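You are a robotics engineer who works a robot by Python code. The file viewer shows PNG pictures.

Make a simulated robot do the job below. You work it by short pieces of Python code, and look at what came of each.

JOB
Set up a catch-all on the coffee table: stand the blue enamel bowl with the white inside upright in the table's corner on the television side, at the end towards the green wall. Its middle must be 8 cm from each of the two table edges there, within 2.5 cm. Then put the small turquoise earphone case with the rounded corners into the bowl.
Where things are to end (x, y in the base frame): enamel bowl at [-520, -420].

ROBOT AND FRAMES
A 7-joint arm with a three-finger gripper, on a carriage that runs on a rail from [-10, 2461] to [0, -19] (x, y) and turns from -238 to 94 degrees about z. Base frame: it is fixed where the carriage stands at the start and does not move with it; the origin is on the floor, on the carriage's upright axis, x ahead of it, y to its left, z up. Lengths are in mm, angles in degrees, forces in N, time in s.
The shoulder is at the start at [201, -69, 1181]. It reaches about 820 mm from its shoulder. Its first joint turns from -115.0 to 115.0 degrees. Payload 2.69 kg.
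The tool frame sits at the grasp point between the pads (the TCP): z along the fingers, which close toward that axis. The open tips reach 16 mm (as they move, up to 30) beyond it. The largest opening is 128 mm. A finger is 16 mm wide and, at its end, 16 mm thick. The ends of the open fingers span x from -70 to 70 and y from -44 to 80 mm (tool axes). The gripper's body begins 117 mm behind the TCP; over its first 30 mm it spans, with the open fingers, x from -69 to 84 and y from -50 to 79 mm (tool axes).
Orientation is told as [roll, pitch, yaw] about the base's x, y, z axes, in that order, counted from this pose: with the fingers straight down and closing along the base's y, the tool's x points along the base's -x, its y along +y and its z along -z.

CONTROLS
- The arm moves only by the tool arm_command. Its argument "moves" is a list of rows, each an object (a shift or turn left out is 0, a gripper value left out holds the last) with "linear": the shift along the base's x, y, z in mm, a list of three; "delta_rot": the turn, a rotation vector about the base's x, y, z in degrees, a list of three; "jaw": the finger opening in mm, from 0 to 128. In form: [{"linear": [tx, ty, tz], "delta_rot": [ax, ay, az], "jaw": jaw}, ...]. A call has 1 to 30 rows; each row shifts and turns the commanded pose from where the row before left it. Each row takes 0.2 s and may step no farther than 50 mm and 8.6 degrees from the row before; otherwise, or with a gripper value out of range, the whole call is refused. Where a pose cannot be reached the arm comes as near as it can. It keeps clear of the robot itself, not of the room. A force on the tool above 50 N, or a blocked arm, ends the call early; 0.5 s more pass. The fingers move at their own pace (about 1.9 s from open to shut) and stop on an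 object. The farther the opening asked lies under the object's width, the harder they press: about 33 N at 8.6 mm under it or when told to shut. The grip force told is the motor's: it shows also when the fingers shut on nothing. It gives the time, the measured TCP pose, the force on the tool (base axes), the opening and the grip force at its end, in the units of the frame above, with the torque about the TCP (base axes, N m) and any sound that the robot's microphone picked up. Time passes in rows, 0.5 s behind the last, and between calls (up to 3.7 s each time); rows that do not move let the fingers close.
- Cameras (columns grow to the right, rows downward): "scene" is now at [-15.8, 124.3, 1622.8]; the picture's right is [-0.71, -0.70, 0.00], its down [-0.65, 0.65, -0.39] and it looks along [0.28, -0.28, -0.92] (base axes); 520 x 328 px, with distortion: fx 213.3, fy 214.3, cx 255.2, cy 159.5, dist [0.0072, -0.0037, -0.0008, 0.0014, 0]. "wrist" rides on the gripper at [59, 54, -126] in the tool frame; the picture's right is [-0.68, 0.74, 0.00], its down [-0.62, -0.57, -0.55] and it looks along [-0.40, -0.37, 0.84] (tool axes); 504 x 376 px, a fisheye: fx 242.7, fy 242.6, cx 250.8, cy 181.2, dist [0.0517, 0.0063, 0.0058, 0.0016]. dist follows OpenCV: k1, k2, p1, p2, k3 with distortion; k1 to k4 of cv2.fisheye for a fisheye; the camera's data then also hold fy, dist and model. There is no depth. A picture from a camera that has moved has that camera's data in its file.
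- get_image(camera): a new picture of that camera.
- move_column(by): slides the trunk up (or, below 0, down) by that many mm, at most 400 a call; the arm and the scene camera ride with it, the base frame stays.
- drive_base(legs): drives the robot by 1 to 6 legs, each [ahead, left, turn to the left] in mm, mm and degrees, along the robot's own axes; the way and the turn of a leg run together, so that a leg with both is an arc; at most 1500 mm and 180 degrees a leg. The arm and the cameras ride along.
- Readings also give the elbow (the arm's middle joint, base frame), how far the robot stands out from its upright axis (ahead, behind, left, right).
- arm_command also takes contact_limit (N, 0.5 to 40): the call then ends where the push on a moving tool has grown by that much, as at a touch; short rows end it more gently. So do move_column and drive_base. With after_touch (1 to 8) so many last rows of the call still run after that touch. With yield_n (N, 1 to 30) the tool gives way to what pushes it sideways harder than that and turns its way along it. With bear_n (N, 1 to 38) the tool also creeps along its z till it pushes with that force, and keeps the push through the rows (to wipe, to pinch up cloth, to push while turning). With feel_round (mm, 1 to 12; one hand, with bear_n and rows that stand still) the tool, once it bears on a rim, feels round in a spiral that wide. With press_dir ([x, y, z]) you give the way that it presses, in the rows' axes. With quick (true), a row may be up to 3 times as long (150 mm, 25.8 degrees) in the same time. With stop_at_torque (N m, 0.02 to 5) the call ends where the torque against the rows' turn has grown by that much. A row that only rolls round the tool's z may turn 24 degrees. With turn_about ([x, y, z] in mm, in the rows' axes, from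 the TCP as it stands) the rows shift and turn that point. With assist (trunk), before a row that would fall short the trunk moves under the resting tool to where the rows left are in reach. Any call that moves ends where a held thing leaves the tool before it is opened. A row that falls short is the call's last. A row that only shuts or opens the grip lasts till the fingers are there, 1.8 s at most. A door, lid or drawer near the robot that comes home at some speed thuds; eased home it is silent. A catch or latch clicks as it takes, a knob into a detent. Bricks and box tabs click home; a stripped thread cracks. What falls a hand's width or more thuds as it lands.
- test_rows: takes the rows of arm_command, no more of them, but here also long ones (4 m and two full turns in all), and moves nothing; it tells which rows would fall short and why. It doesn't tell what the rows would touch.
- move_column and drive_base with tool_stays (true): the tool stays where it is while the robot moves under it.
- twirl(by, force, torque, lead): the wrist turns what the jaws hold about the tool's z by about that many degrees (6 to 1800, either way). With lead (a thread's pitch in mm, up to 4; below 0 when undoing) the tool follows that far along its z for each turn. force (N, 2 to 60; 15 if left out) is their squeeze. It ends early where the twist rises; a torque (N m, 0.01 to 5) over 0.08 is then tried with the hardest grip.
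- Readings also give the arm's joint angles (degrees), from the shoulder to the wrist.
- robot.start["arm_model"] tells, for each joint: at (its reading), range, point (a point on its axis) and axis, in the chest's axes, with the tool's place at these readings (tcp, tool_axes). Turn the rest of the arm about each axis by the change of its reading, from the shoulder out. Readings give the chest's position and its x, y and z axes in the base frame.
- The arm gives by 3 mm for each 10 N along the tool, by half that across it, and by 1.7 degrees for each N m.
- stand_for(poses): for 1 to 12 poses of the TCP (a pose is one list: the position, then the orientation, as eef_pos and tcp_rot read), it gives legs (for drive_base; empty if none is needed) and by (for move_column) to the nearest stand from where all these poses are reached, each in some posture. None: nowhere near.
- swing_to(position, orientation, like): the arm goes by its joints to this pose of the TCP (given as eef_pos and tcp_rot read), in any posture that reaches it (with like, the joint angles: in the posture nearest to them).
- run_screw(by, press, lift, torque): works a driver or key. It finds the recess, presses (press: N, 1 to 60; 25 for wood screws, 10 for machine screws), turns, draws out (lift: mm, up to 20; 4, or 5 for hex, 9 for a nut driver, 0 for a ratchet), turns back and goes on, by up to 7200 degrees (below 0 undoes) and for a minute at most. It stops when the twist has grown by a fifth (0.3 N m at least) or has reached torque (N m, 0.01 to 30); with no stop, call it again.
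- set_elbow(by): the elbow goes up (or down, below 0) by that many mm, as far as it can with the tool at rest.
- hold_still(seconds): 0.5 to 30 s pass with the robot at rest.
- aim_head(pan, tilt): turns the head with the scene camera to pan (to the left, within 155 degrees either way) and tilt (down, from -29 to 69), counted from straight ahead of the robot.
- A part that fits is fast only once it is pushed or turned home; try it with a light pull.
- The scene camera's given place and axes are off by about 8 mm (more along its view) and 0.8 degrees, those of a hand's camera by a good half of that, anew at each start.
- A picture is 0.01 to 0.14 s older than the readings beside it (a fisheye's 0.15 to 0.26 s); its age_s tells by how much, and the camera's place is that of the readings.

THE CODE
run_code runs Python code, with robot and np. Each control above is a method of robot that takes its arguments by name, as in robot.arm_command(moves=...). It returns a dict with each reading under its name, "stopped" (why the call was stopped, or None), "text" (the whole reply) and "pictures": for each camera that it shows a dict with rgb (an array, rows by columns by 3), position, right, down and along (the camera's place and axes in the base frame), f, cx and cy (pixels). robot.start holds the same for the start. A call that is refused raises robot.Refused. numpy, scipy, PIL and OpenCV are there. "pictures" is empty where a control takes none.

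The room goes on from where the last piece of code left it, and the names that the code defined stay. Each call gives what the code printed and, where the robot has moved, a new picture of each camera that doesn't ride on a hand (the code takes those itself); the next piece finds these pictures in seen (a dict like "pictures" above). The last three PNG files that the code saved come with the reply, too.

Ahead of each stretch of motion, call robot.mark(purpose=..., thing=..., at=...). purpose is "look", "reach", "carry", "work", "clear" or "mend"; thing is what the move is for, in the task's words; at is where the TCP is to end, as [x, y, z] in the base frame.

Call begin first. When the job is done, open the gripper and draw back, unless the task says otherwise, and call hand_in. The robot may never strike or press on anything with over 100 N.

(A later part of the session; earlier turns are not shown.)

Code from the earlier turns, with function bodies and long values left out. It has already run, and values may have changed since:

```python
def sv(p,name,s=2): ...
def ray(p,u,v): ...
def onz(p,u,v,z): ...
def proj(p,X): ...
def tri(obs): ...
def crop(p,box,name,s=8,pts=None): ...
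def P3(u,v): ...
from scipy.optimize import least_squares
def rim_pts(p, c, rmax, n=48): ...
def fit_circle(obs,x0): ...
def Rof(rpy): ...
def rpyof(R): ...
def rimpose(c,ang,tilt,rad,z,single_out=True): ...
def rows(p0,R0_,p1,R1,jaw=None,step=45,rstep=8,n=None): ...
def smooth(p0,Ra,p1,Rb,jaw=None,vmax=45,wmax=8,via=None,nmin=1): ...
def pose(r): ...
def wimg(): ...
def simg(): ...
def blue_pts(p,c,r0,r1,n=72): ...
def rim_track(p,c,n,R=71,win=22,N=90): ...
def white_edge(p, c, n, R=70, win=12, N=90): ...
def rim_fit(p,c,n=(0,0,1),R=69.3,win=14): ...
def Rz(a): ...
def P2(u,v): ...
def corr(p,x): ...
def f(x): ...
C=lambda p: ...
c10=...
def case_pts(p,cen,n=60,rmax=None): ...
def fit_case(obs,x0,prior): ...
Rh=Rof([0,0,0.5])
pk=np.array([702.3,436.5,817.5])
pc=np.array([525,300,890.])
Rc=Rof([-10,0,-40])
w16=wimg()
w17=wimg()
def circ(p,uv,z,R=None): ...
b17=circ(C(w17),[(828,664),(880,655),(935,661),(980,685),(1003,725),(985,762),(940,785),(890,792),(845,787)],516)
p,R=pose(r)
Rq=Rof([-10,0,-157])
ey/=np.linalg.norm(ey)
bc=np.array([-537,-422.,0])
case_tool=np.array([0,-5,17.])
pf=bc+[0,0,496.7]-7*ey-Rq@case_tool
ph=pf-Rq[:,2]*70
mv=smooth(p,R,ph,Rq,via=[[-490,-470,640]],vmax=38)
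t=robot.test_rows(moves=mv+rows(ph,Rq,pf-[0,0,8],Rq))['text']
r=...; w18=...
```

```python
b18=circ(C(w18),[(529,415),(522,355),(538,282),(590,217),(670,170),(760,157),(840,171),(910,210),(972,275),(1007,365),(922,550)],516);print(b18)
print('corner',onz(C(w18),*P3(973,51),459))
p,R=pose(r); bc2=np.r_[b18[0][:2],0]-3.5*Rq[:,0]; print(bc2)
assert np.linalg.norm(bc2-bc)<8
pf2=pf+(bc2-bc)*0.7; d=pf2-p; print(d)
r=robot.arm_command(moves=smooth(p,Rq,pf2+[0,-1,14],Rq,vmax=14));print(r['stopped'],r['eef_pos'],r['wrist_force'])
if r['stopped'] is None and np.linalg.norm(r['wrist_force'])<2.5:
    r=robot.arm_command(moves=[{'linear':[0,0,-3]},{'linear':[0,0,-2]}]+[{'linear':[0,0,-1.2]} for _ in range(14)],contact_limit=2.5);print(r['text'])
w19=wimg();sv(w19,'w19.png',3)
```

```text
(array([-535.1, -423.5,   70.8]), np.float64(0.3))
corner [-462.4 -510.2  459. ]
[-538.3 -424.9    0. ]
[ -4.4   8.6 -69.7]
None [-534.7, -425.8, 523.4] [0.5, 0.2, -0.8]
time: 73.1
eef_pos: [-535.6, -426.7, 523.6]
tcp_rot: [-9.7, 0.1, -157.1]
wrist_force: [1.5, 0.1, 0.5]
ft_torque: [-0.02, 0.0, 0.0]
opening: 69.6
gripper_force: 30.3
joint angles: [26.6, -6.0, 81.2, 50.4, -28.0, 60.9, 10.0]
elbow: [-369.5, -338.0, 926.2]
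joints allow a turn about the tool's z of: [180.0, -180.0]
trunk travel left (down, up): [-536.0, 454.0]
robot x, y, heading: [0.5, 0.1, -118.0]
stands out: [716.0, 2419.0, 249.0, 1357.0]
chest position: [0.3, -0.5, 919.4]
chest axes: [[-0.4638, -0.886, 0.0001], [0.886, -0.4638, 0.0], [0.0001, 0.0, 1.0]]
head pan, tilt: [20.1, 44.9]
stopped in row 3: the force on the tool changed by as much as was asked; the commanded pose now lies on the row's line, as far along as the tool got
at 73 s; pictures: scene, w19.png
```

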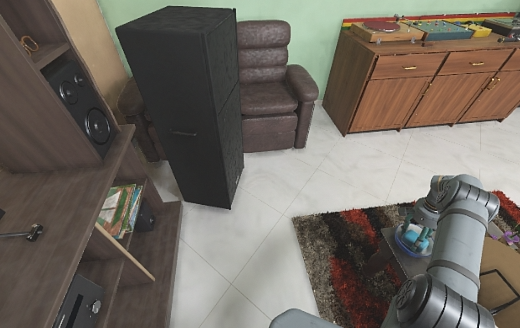

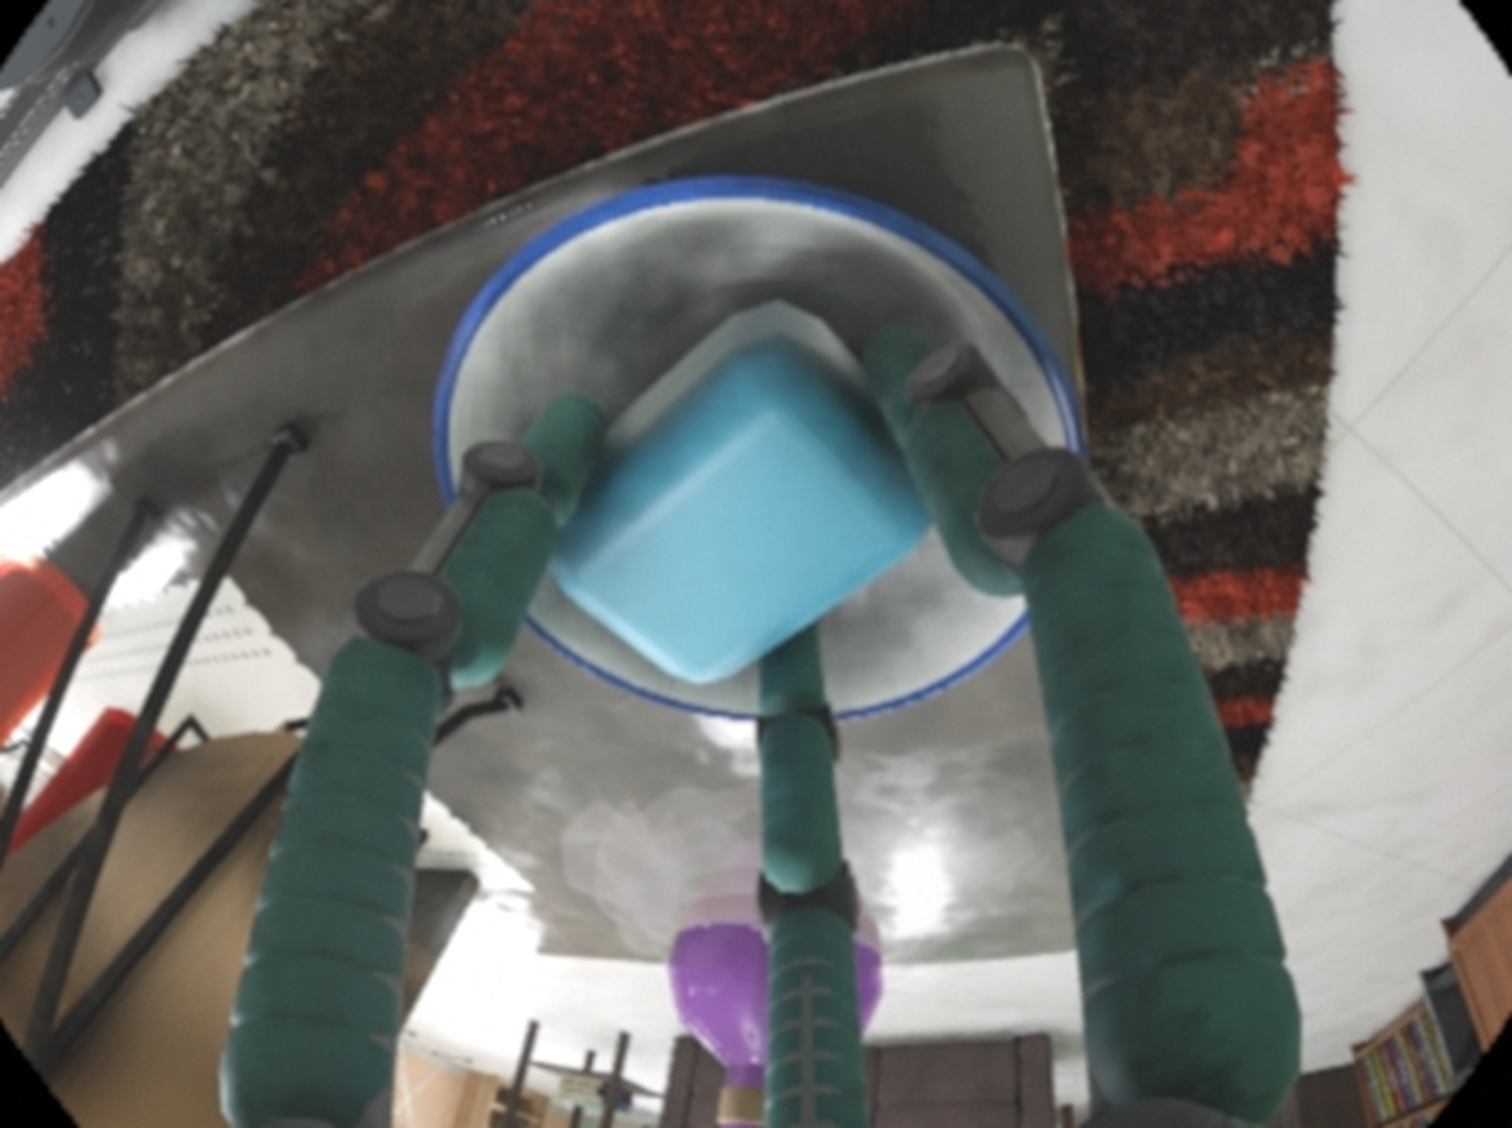

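```python
print(circ(C(w19),[(447,480),(443,420),(465,340),(530,262),(620,210),(720,194),(830,206),(930,248),(1020,328),(1072,430),(1020,625),(950,682),(860,715),(720,716),(620,683),(535,628)],516))
print('foot',onz(C(w18),*P3(369,375),460),onz(C(w19),*P3(289,439),460),onz(C(w19),*P3(507,697),458))
print('stand',tri([(C(w18),*P3(255,634)),(C(w17),*P3(538,794))]),tri([(C(w19),*P3(191,716)),(C(w17),*P3(538,794))]))
p,R=pose(r)
for sp in[(-576,-349,603),(-568,-364,645),(-558,-362,695),(-548,-345,740)]: print(R.T@(np.array(sp)-p))
crop(seen['scene'],(370,160,520,300),'c1.png',7)
```

```text
(array([-537.4, -423.6,   70.5]), np.float64(0.2))
foot [-496.8 -255.8  460. ] [-497.7 -253.3  460. ] [-644.  -260.3  458. ]
stand (array([-572.4, -148.5,  519.8]), [np.float64(0.6500615523067161), np.float64(0.6500615523068711)]) (array([-573.2, -148. ,  518.6]), [np.float64(0.021648718594146743), np.float64(0.0216487185942366)])
[ -6.8 -99.4 -63.6]
[  -5.2  -89.8 -107.8]
[   4.8  -96.2 -157.4]
[  20.7 -115.4 -199.8]
at 73 s; pictures: c1.png
```

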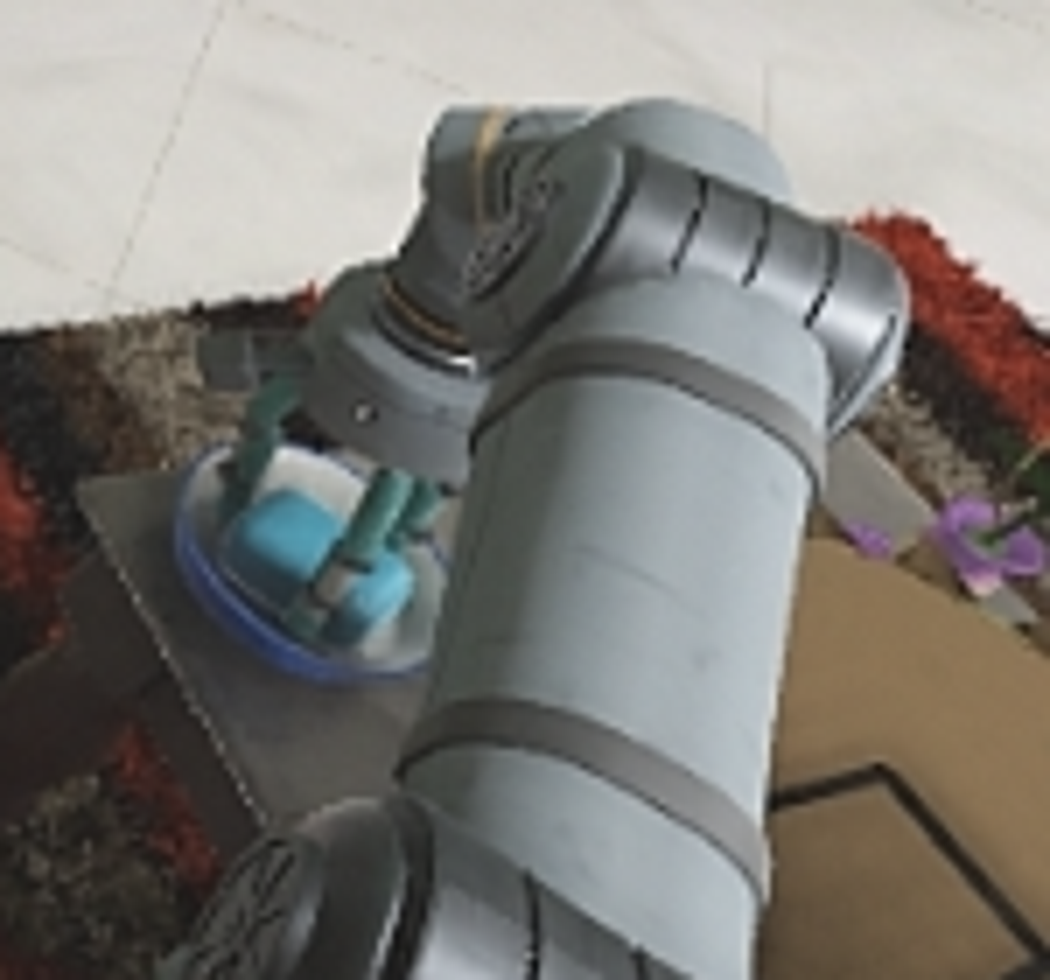

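```python
pu=p-Rq[:,2]*80+[3,-3,0]
pend=np.array([-400,-490,720.])
robot.mark(purpose='clear',thing='turquoise earphone case',at=pend.tolist())
r=robot.arm_command(moves=[{'jaw':82},{}]+smooth(p,Rq,pu,Rq,vmax=20));print(r['text'])
w20=wimg();sv(w20,'w20.png',3)
```

```text
time: 75.5
eef_pos: [-529.6, -443.4, 601.4]
tcp_rot: [-9.6, 0.1, -157.1]
wrist_force: [-0.6, -0.1, -0.6]
ft_torque: [-0.02, -0.01, 0.02]
opening: 81.7
gripper_force: 0.1
joint angles: [25.7, -6.7, 69.7, 56.0, -29.4, 68.3, 7.8]
elbow: [-357.0, -342.9, 985.6]
joints allow a turn about the tool's z of: [180.0, -180.0]
trunk travel left (down, up): [-536.0, 454.0]
robot x, y, heading: [0.5, 0.1, -118.0]
stands out: [726.0, 2419.0, 249.0, 1357.0]
chest position: [0.4, -0.5, 919.4]
chest axes: [[-0.4638, -0.886, 0.0001], [0.886, -0.4638, 0.0], [0.0001, 0.0001, 1.0]]
head pan, tilt: [20.1, 44.9]
at 76 s; pictures: scene, w20.png
```

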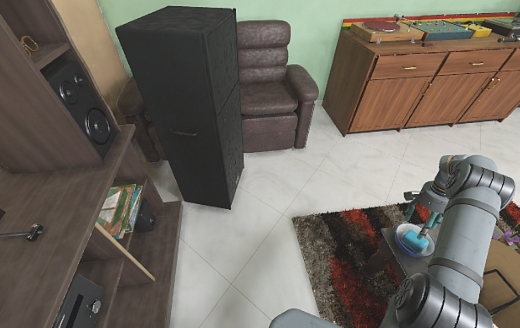

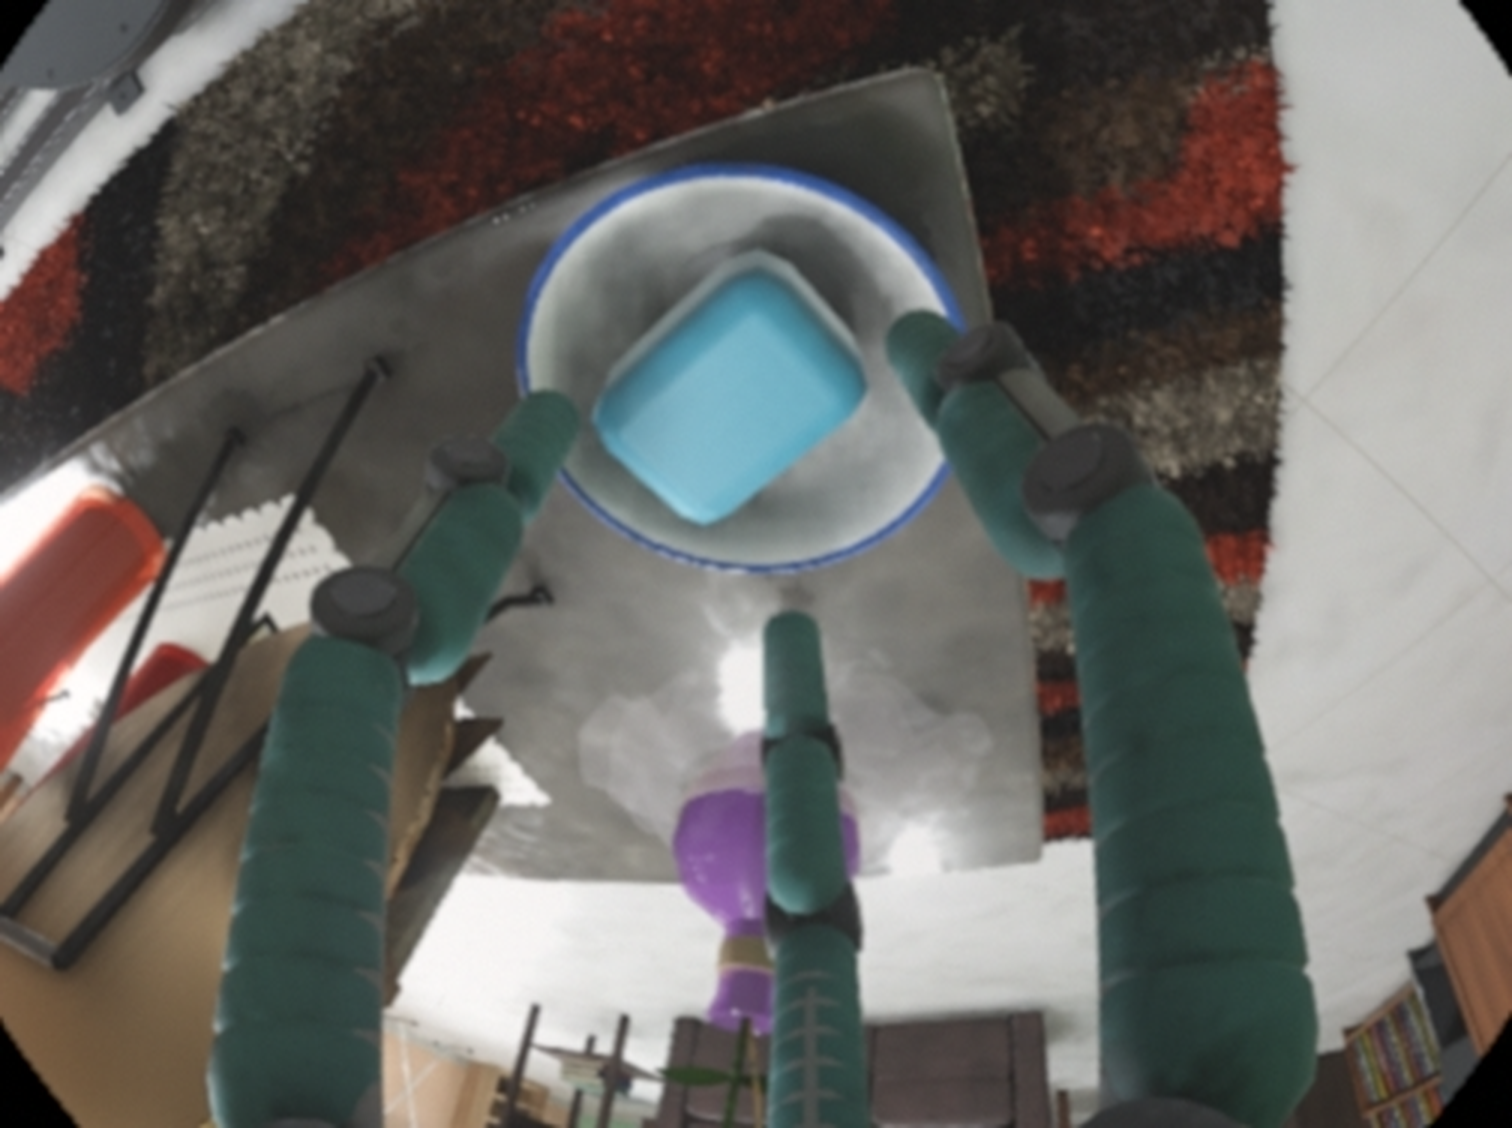

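```python
b20=circ(C(w20),[(524,350),(540,282),(590,217),(660,179),(730,170),(800,181),(870,218),(935,285),(945,470),(895,530),(830,561),(760,570),(680,558),(610,525),(565,480)],516);print(b20)
def edge_dist(p,uv,c):
    Q=np.array([onz(p,*P3(u,v),459)[:2] for u,v in uv]); m=Q.mean(0); nn=np.linalg.svd(Q-m)[2][1]; return abs((c-m)@nn)
d1=edge_dist(C(w20),[(905,68),(760,104),(620,155),(400,250),(200,366)],b20[0][:2]);d2=edge_dist(C(w20),[(946,90),(968,190),(991,305),(1031,600),(1041,780)],b20[0][:2])
print(d1,d2,np.linalg.norm(b20[0][:2]-[-520,-420]))
if abs(d1-80)<15 and abs(d2-80)<15:
    mv=smooth(pu,Rq,pend,Rq,via=[pu+[40,-35,60]],vmax=35)
    for m in mv[2:]: m['jaw']=128
    t=robot.test_rows(moves=mv)['text'];print(t);assert t.startswith('every')
    r=robot.arm_command(moves=mv);print(r['text'])
    w21=wimg();sv(w21,'w21.png',3);crop(simg(),(350,160,520,328),'c1.png',6)
```

```text
(array([-538.7, -421.6,   72.3]), np.float64(0.5))
79.42726021042283 88.0744729969051 18.819514767296702
every row is in reach
time: 77.6
eef_pos: [-401.6, -489.3, 719.2]
tcp_rot: [-9.8, -0.1, -157.0]
wrist_force: [0.4, -0.3, 0.2]
ft_torque: [0.03, -0.01, 0.0]
opening: 128.3
gripper_force: 0.2
joint angles: [19.1, -13.8, 45.4, 78.2, -29.8, 73.3, 18.5]
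elbow: [-267.0, -354.8, 1095.2]
joints allow a turn about the tool's z of: [160.0, -190.0]
trunk travel left (down, up): [-536.0, 454.0]
robot x, y, heading: [0.5, 0.1, -118.0]
stands out: [709.0, 2419.0, 249.0, 1357.0]
chest position: [0.1, -0.6, 919.4]
chest axes: [[-0.4638, -0.8859, -0.0001], [0.8859, -0.4638, 0.0002], [-0.0002, 0.0, 1.0]]
head pan, tilt: [20.1, 44.9]
at 78 s; pictures: scene, w21.png, c1.png
```

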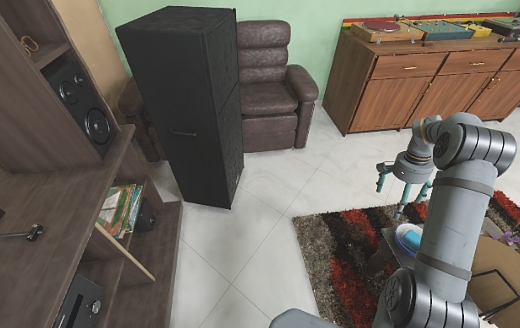

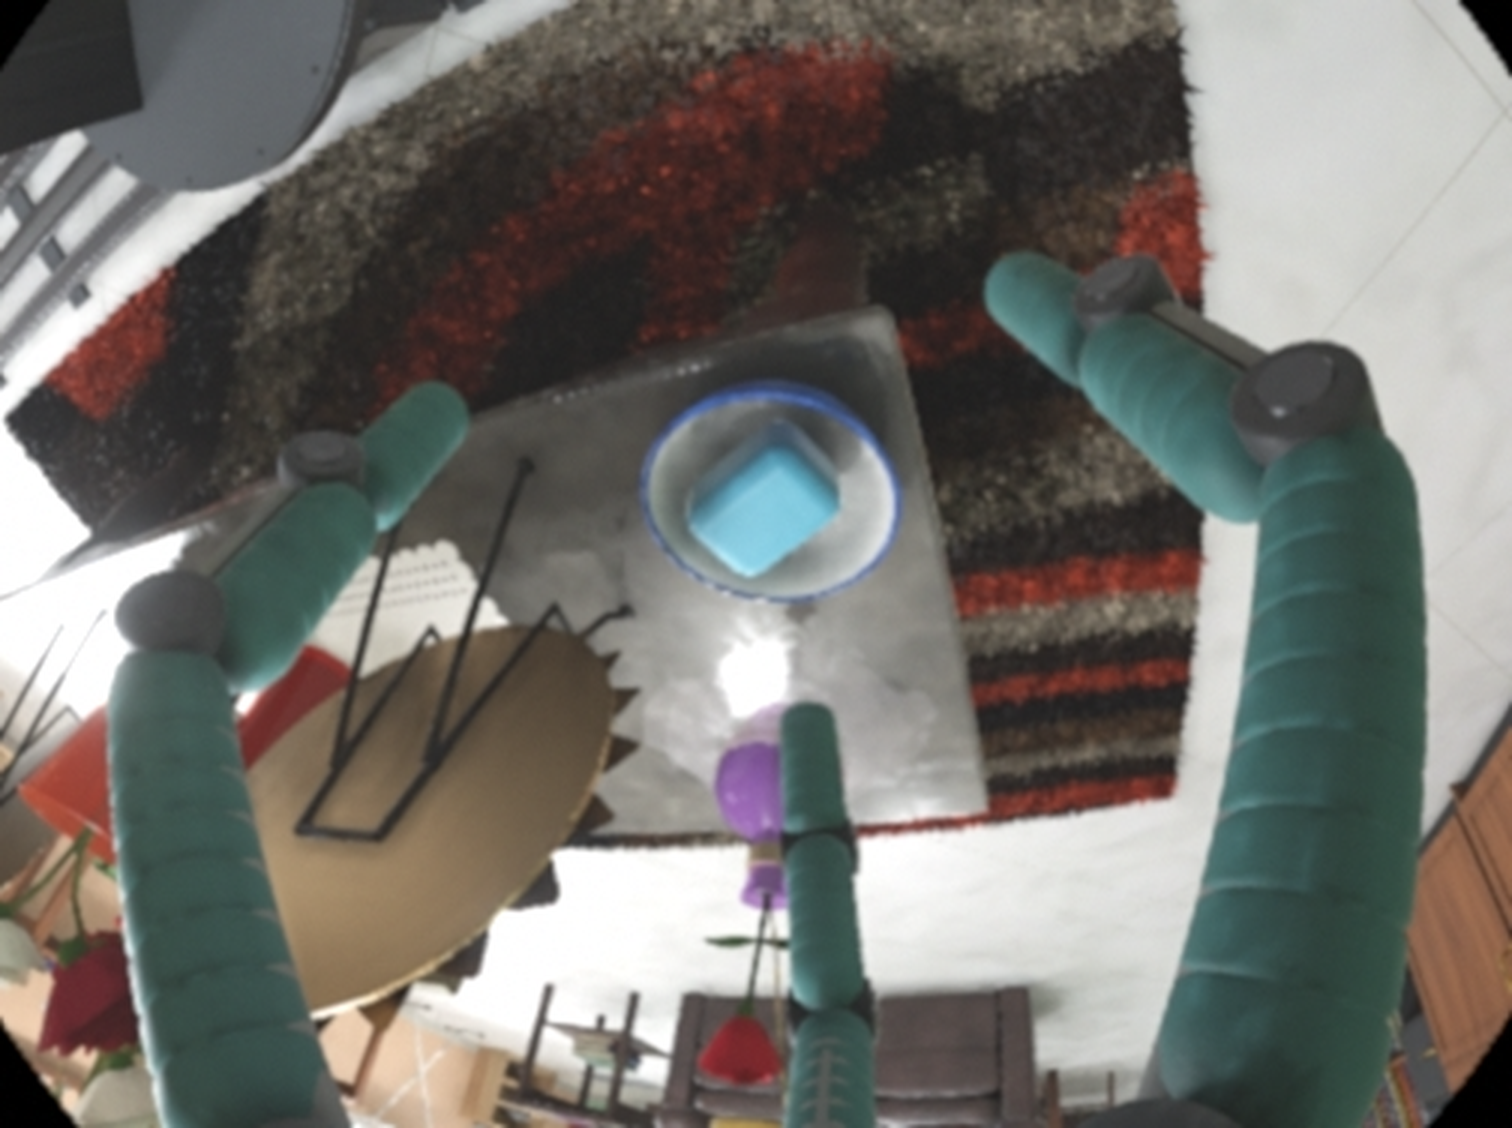

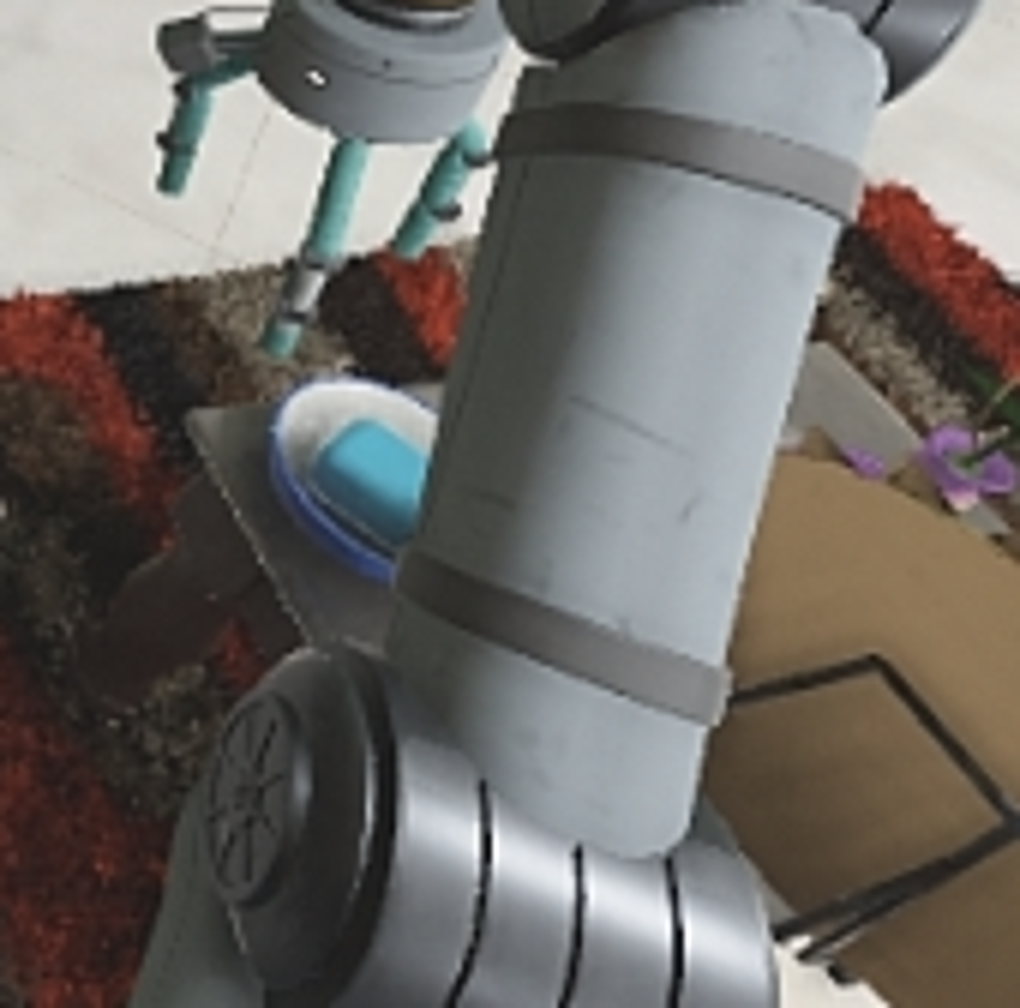

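```python
b21=circ(C(w21),[(645,485),(660,440),(705,403),(770,388),(830,403),(880,447),(898,500),(882,553),(840,587),(785,600),(720,587),(668,548)],516);print(b21)
print(edge_dist(C(w21),[(870,307),(720,340),(600,372),(475,413)],b21[0][:2]),edge_dist(C(w21),[(895,325),(930,460),(958,620),(987,790)],b21[0][:2]))
print('stand feet',onz(C(w21),*P3(526,464),460),onz(C(w21),*P3(625,610),458))
```

```text
(array([-533.8, -423.3,   71.6]), np.float64(0.9))
78.50296813046447 86.58265211656817
stand feet [-497.1 -255.1  460. ] [-641.2 -260.6  458. ]
at 78 s; pictures: none, as the robot has not moved
```

Request:
hand_in()

```text
Handed in.
```

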